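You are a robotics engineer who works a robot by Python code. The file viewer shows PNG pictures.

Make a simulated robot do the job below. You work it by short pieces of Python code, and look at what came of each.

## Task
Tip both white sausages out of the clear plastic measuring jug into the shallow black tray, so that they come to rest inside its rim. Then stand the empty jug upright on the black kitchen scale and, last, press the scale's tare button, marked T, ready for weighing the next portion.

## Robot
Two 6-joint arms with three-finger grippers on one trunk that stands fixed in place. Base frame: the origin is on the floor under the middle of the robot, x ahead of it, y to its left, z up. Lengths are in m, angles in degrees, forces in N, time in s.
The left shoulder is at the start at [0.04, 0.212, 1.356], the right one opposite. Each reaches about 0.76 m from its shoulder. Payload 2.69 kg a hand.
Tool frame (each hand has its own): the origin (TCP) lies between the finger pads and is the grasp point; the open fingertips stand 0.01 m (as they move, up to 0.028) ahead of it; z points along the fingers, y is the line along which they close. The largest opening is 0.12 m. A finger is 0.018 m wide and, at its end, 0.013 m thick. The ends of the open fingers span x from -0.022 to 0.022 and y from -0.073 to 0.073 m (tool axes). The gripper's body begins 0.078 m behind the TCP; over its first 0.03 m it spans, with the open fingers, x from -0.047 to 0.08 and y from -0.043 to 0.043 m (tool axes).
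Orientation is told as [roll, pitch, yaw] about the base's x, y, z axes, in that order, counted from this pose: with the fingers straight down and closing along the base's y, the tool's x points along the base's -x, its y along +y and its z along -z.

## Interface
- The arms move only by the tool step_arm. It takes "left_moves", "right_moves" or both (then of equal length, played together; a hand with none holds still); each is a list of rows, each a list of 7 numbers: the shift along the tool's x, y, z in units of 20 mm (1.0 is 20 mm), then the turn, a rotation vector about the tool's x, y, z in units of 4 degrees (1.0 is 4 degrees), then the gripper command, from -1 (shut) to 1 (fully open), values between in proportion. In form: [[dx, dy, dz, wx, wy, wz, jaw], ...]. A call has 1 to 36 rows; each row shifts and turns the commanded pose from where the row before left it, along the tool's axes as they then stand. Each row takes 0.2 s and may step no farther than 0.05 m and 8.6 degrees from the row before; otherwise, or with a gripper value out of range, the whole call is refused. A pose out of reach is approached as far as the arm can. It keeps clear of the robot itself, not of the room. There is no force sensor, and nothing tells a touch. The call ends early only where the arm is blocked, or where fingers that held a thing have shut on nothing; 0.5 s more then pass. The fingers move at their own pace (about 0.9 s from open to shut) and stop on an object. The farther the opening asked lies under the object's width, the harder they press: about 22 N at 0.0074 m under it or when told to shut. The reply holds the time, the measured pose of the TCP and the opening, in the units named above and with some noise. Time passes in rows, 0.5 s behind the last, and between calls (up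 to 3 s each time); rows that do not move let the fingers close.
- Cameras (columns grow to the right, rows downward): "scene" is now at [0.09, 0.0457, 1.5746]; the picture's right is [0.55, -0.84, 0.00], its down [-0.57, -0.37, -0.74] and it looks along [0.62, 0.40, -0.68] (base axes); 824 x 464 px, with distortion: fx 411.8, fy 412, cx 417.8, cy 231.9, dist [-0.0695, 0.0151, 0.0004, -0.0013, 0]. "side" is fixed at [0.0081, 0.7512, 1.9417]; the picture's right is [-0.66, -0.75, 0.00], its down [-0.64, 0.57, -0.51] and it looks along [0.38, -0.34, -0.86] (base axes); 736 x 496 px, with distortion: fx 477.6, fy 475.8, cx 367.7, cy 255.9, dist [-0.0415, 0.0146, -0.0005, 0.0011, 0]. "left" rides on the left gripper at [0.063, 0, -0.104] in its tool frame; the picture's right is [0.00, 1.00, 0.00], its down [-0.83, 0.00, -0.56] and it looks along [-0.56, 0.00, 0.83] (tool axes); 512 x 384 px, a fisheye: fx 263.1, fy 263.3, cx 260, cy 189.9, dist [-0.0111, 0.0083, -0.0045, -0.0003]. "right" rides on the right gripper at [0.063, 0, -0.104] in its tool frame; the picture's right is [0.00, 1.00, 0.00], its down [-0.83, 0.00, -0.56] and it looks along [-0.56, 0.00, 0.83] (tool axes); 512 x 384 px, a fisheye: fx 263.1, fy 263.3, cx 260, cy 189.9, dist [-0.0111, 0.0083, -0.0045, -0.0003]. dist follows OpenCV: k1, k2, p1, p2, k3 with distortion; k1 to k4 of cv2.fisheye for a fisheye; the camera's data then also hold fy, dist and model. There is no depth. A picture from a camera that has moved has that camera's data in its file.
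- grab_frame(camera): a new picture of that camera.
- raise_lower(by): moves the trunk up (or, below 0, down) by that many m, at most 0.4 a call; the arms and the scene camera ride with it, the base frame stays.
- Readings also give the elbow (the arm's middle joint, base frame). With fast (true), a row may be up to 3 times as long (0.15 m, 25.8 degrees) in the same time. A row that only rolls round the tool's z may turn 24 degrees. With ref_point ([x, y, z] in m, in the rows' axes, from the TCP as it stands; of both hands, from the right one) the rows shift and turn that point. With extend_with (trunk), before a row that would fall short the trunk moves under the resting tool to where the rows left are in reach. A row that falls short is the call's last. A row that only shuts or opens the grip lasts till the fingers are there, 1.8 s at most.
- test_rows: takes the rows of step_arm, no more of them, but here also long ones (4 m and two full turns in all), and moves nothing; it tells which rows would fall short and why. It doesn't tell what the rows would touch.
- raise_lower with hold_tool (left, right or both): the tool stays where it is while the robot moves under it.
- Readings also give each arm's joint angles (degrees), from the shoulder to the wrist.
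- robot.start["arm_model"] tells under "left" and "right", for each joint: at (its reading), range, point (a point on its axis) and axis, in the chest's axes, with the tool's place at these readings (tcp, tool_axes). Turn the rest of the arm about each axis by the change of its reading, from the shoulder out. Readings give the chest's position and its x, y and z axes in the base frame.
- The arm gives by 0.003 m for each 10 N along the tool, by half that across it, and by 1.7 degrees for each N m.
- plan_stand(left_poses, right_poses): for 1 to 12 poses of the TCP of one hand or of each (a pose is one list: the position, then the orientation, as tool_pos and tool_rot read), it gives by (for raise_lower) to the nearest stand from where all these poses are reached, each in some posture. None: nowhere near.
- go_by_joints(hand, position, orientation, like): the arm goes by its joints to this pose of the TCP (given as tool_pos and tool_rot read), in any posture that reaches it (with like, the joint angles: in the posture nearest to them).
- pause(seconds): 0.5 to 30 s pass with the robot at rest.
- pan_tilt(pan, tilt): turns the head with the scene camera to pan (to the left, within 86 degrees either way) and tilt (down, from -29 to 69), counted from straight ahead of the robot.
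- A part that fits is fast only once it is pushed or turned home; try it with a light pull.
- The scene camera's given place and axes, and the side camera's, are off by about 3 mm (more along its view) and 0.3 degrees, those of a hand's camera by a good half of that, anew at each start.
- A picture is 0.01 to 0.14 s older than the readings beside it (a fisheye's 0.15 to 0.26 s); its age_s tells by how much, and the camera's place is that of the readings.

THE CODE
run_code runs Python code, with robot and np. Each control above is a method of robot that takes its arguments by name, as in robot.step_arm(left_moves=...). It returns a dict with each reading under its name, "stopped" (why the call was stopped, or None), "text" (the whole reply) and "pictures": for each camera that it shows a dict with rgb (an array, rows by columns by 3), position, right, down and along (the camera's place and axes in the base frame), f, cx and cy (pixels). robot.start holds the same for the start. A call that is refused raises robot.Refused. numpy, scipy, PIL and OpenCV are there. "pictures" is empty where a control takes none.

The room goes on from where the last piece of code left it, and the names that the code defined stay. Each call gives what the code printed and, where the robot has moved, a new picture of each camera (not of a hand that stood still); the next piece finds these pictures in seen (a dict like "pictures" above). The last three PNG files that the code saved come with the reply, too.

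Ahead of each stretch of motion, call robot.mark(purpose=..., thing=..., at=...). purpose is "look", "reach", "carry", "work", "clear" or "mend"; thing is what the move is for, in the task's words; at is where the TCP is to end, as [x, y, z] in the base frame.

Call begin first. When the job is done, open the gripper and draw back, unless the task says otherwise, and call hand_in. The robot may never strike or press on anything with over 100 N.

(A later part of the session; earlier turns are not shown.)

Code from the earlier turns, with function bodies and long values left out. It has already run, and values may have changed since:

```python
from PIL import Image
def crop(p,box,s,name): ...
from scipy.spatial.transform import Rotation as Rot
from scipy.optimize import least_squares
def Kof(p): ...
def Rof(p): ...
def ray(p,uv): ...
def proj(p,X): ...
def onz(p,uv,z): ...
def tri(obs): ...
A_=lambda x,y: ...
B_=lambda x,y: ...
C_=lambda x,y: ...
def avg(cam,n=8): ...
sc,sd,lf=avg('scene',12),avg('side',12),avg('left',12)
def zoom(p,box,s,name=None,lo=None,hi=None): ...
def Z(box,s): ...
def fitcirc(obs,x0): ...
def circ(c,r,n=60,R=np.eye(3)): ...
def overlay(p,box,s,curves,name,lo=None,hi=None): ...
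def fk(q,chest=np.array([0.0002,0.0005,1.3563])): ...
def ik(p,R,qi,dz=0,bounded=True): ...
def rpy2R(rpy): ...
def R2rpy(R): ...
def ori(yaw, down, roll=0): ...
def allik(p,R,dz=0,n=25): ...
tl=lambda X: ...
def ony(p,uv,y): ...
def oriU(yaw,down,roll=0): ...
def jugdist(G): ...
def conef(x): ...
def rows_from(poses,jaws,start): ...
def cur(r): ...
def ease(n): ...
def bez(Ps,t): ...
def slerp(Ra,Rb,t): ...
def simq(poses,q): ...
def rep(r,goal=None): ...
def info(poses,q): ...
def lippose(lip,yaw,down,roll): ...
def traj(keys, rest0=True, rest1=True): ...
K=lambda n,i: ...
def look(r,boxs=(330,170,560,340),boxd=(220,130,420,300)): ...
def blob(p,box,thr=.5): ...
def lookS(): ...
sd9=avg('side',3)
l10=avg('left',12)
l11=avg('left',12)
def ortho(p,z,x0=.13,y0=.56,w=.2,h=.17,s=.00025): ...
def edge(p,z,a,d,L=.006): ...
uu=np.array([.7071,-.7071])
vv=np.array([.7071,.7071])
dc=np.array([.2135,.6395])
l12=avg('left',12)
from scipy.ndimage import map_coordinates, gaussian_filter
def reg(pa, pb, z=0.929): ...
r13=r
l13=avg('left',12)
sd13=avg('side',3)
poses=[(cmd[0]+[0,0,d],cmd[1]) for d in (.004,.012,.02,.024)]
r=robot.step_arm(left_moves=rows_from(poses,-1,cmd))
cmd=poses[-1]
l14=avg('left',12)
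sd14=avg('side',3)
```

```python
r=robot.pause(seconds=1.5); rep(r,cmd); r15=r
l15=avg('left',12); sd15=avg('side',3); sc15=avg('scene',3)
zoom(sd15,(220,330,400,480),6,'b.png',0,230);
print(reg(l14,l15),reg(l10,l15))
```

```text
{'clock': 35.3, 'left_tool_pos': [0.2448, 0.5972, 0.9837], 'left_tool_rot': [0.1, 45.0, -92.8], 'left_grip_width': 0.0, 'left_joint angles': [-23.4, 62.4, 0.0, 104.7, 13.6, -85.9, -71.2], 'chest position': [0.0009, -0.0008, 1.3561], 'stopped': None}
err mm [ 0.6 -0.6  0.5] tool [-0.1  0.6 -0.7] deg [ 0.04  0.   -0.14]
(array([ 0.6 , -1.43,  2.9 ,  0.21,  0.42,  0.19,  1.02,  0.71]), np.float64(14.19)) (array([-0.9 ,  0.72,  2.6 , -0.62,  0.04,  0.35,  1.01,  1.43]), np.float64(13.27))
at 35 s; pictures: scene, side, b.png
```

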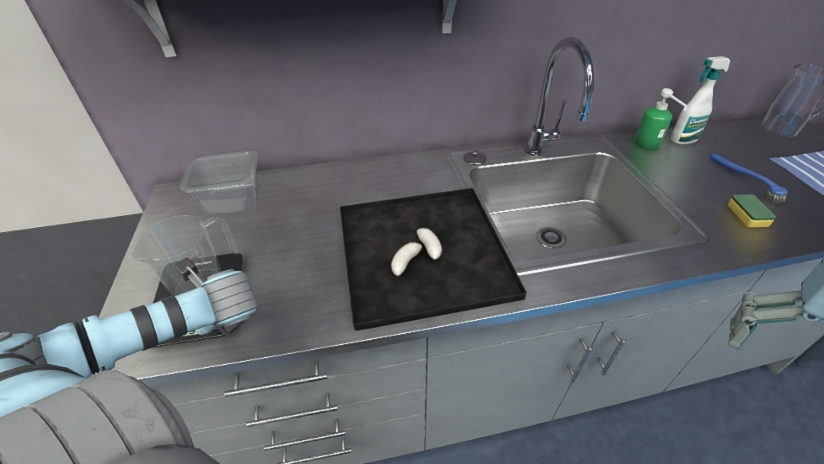

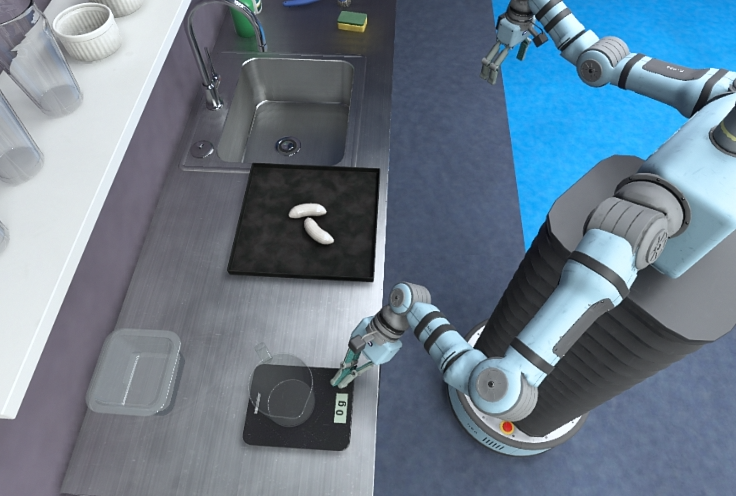

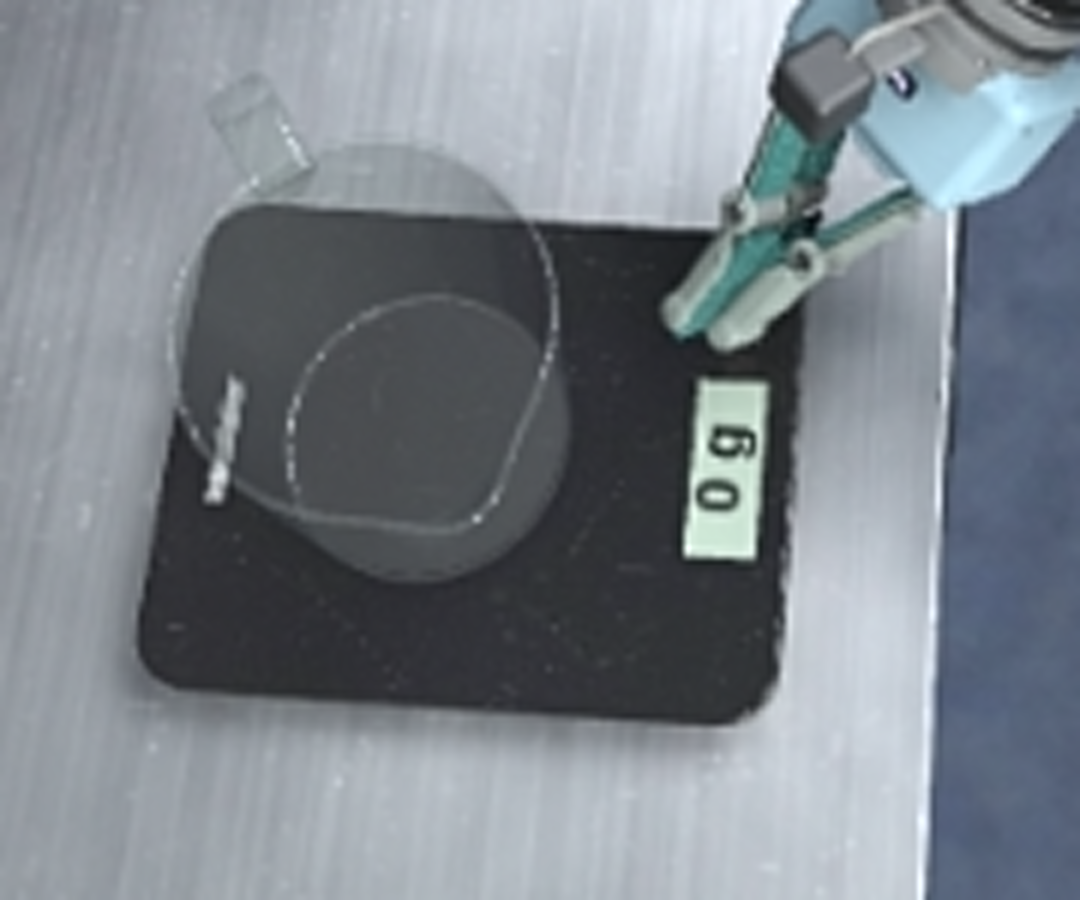

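```python
fin=traj([(0,cmd[0],87,45,0),(8,[.285,.495,1.05],82,40,0)])
q=r['left_joint angles'];ok=True
for p,R in fin:
    q,e=ik(p,R,q);print(p.round(3),q.round(0),round(e,1));ok&=(e<.5 and q[1]<75 and q[3]<138 and abs(q[5])<112)
rows=rows_from(fin,[-1,-.8,-.4,0,.4,.8,1,1],cmd)
t=robot.test_rows(left_moves=rows)['text'];print(t,ok)
if ok and 'every row is in reach' in t:
    robot.mark(purpose='clear',thing='black kitchen scale with the jug',at=[float(x) for x in fin[-1][0]])
    r=robot.step_arm(left_moves=rows); cmd=fin[-1]; rep(r,cmd)
    sdf=avg('side',3)
    Image.fromarray(np.hstack([zoom(sd,(70,140,400,470),2),zoom(sdf,(70,140,400,470),2)])).save('a.png')
    Image.fromarray(np.hstack([zoom(sd9,(275,190,350,255),7),zoom(sd13,(275,190,350,255),7),zoom(sdf,(275,190,350,255),7)])).save('b.png')
```

```text
[0.246 0.593 0.986] [-23.  62.   0. 106.  13. -87. -72.] 0.0
[0.251 0.582 0.994] [-22.  60.   0. 108.  11. -91. -73.] 0.0
[0.257 0.565 1.004] [-19.  58.   0. 112.   9. -96. -75.] 0.0
[0.265 0.546 1.017] [ -16.   54.    0.  116.    5. -101.  -79.] 0.0
[0.272 0.528 1.029] [ -13.   50.    0.  120.   -0. -106.  -85.] 0.0
[0.279 0.511 1.04 ] [ -10.   45.    0.  122.   -5. -110.  -90.] 0.0
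[0.283 0.499 1.047] [  -8.   41.    0.  124.   -9. -113.  -95.] 0.0
[0.285 0.495 1.05 ] [  -7.   40.    0.  125.  -11. -114.  -96.] 0.0
every row is in reach False
at 35 s; pictures: scene, side
```

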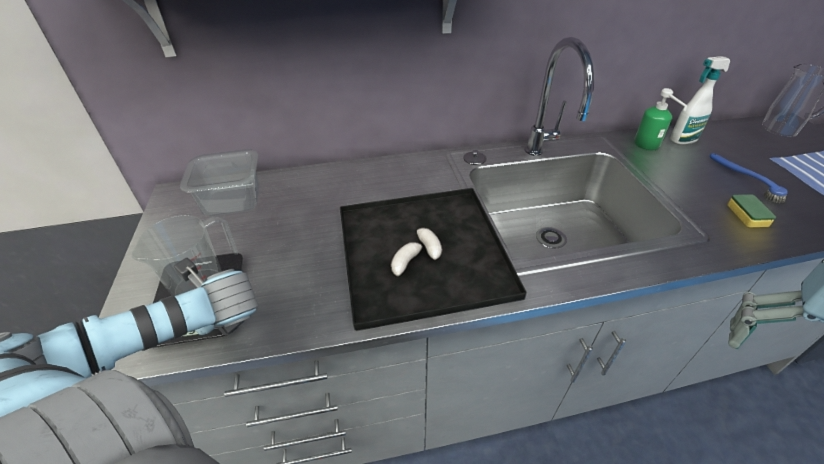

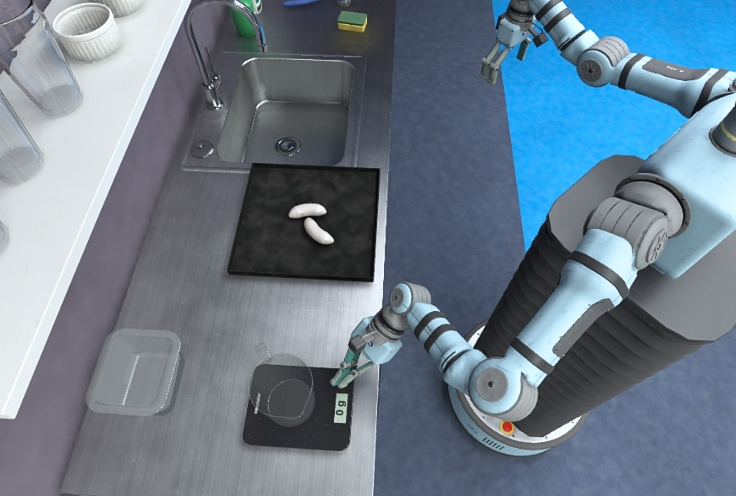

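```python
fin=traj([(0,cmd[0],87,45,0),(8,[.305,.495,1.05],74,40,0)])
q=r['left_joint angles'];ok=True
for p,R in fin:
    q,e=ik(p,R,q);print(p.round(3),q.round(0),round(e,1));ok&=(e<.5 and q[1]<75 and q[3]<138 and abs(q[5])<112)
rows=rows_from(fin,[-1,-.8,-.4,0,.4,.8,1,1],cmd)
t=robot.test_rows(left_moves=rows)['text'];print(t,ok)
if ok and 'every row is in reach' in t:
    robot.mark(purpose='clear',thing='black kitchen scale with the jug',at=[float(x) for x in fin[-1][0]])
    r=robot.step_arm(left_moves=rows); cmd=fin[-1]; rep(r,cmd)
    sdf=avg('side',3)
    Image.fromarray(np.hstack([zoom(sd,(70,140,400,470),2),zoom(sdf,(70,140,400,470),2)])).save('a.png')
    Image.fromarray(np.hstack([zoom(sd9,(275,190,350,255),7),zoom(sd13,(275,190,350,255),7),zoom(sdf,(275,190,350,255),7)])).save('b.png')
```

```text
[0.247 0.593 0.986] [-23.  62.   0. 106.  13. -87. -72.] 0.0
[0.254 0.582 0.994] [-22.  60.   0. 108.  11. -90. -74.] 0.0
[0.263 0.565 1.004] [-20.  58.   0. 112.   8. -94. -77.] 0.0
[0.275 0.546 1.017] [-17.  55.   0. 116.   5. -98. -81.] 0.0
[0.286 0.528 1.029] [ -14.   51.    0.  120.    0. -102.  -87.] 0.0
[0.295 0.511 1.04 ] [ -11.   47.    0.  123.   -4. -105.  -93.] 0.0
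[0.302 0.499 1.047] [  -9.   43.    0.  124.   -7. -107.  -97.] 0.0
[0.305 0.495 1.05 ] [  -8.   42.    0.  125.   -8. -107.  -99.] 0.0
every row is in reach True
{'clock': 37.4, 'left_tool_pos': [0.305, 0.4974, 1.0501], 'left_tool_rot': [0.2, 49.9, -105.6], 'left_grip_width': 0.1202, 'left_joint angles': [-8.2, 43.1, 0.0, 124.9, -7.3, -107.1, -98.2], 'chest position': [0.0009, -0.0009, 1.3562], 'stopped': None}
err mm [0.  2.4 0.1] tool [ 1.6 -0.7  1.7] deg [ 0.11 -0.1  -0.26]
at 37 s; pictures: scene, left, side, a.png, b.png
```

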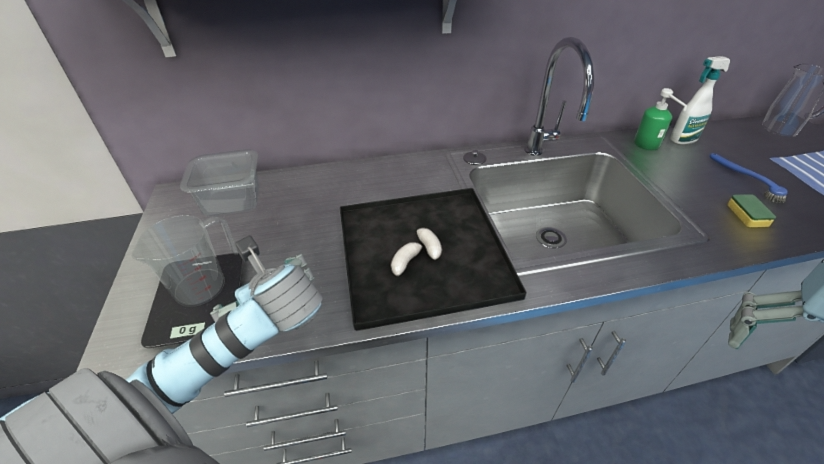

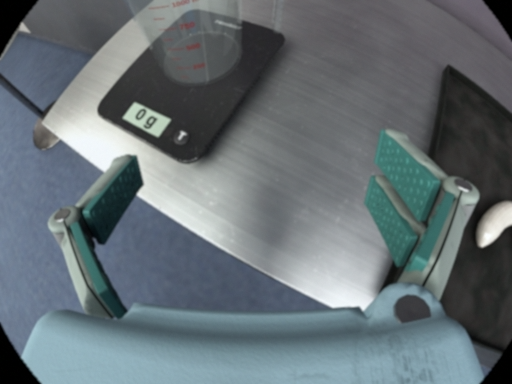

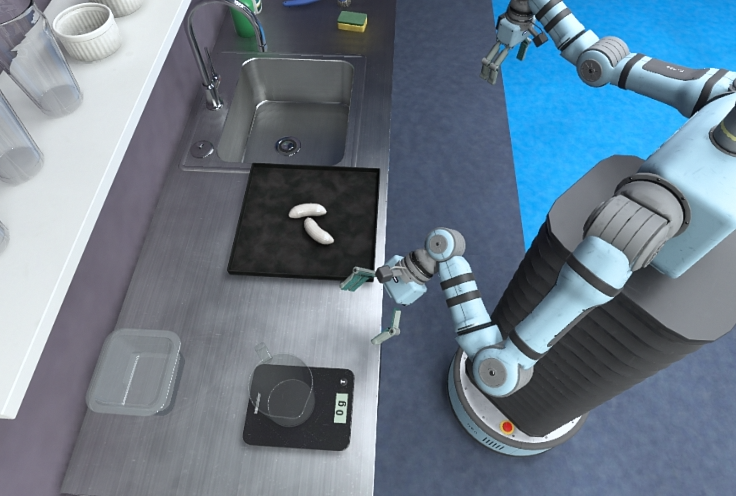

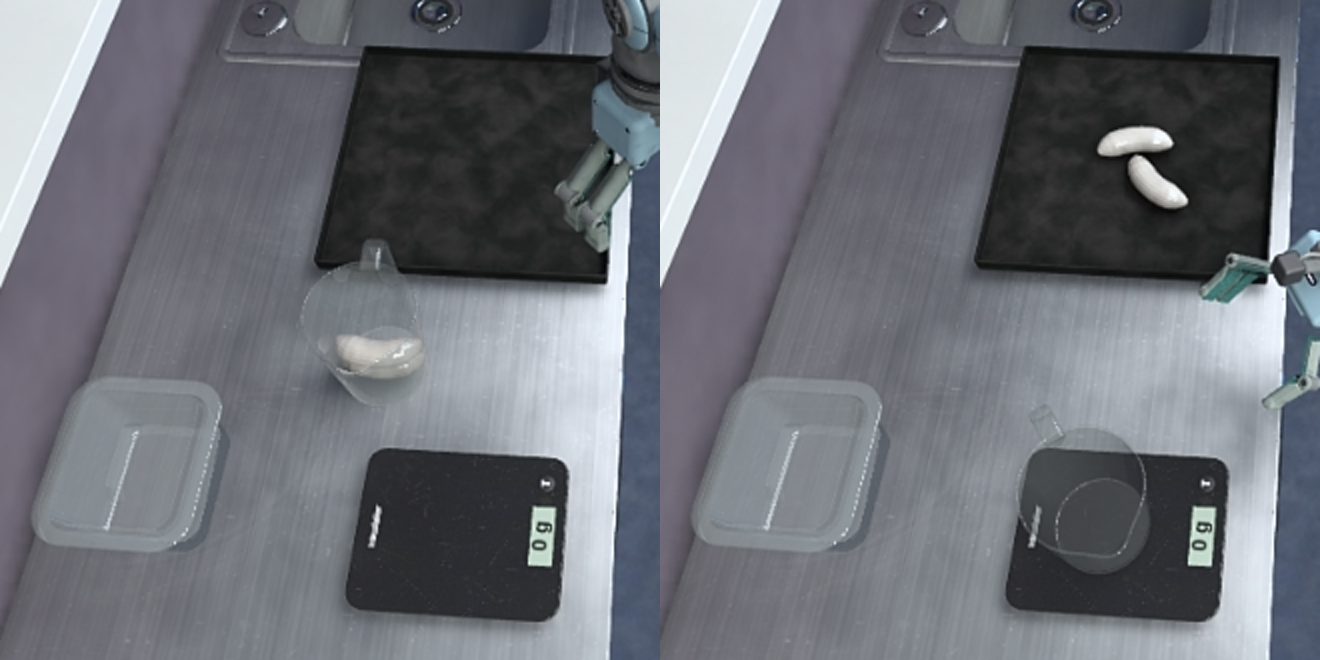

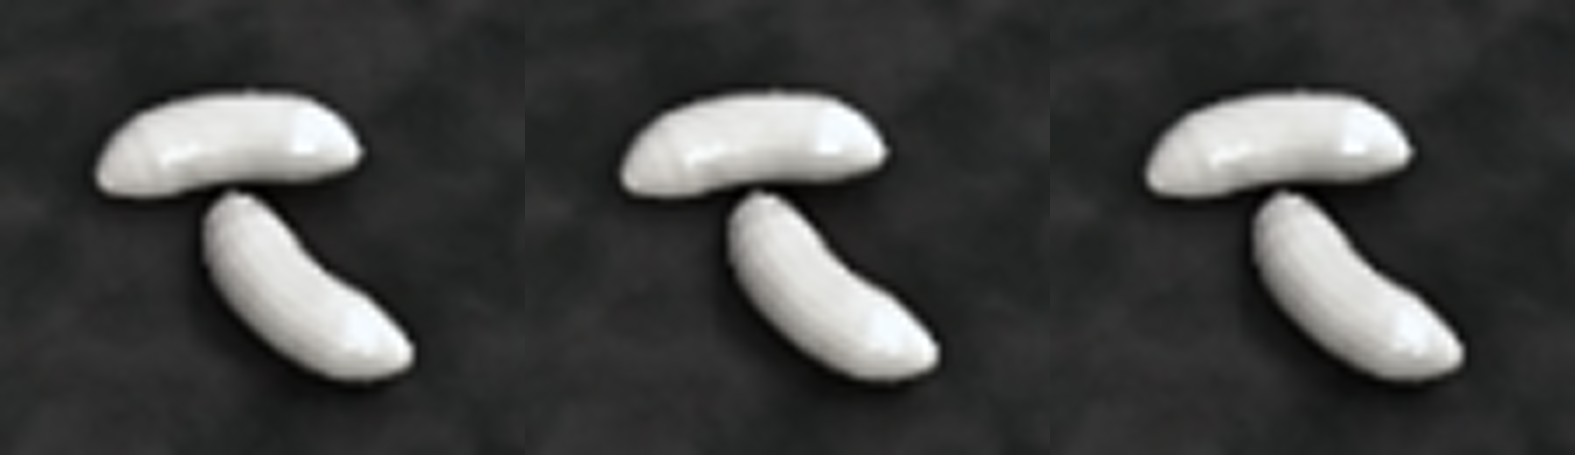

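Request:
hand_in()

```text
Handed in.
```

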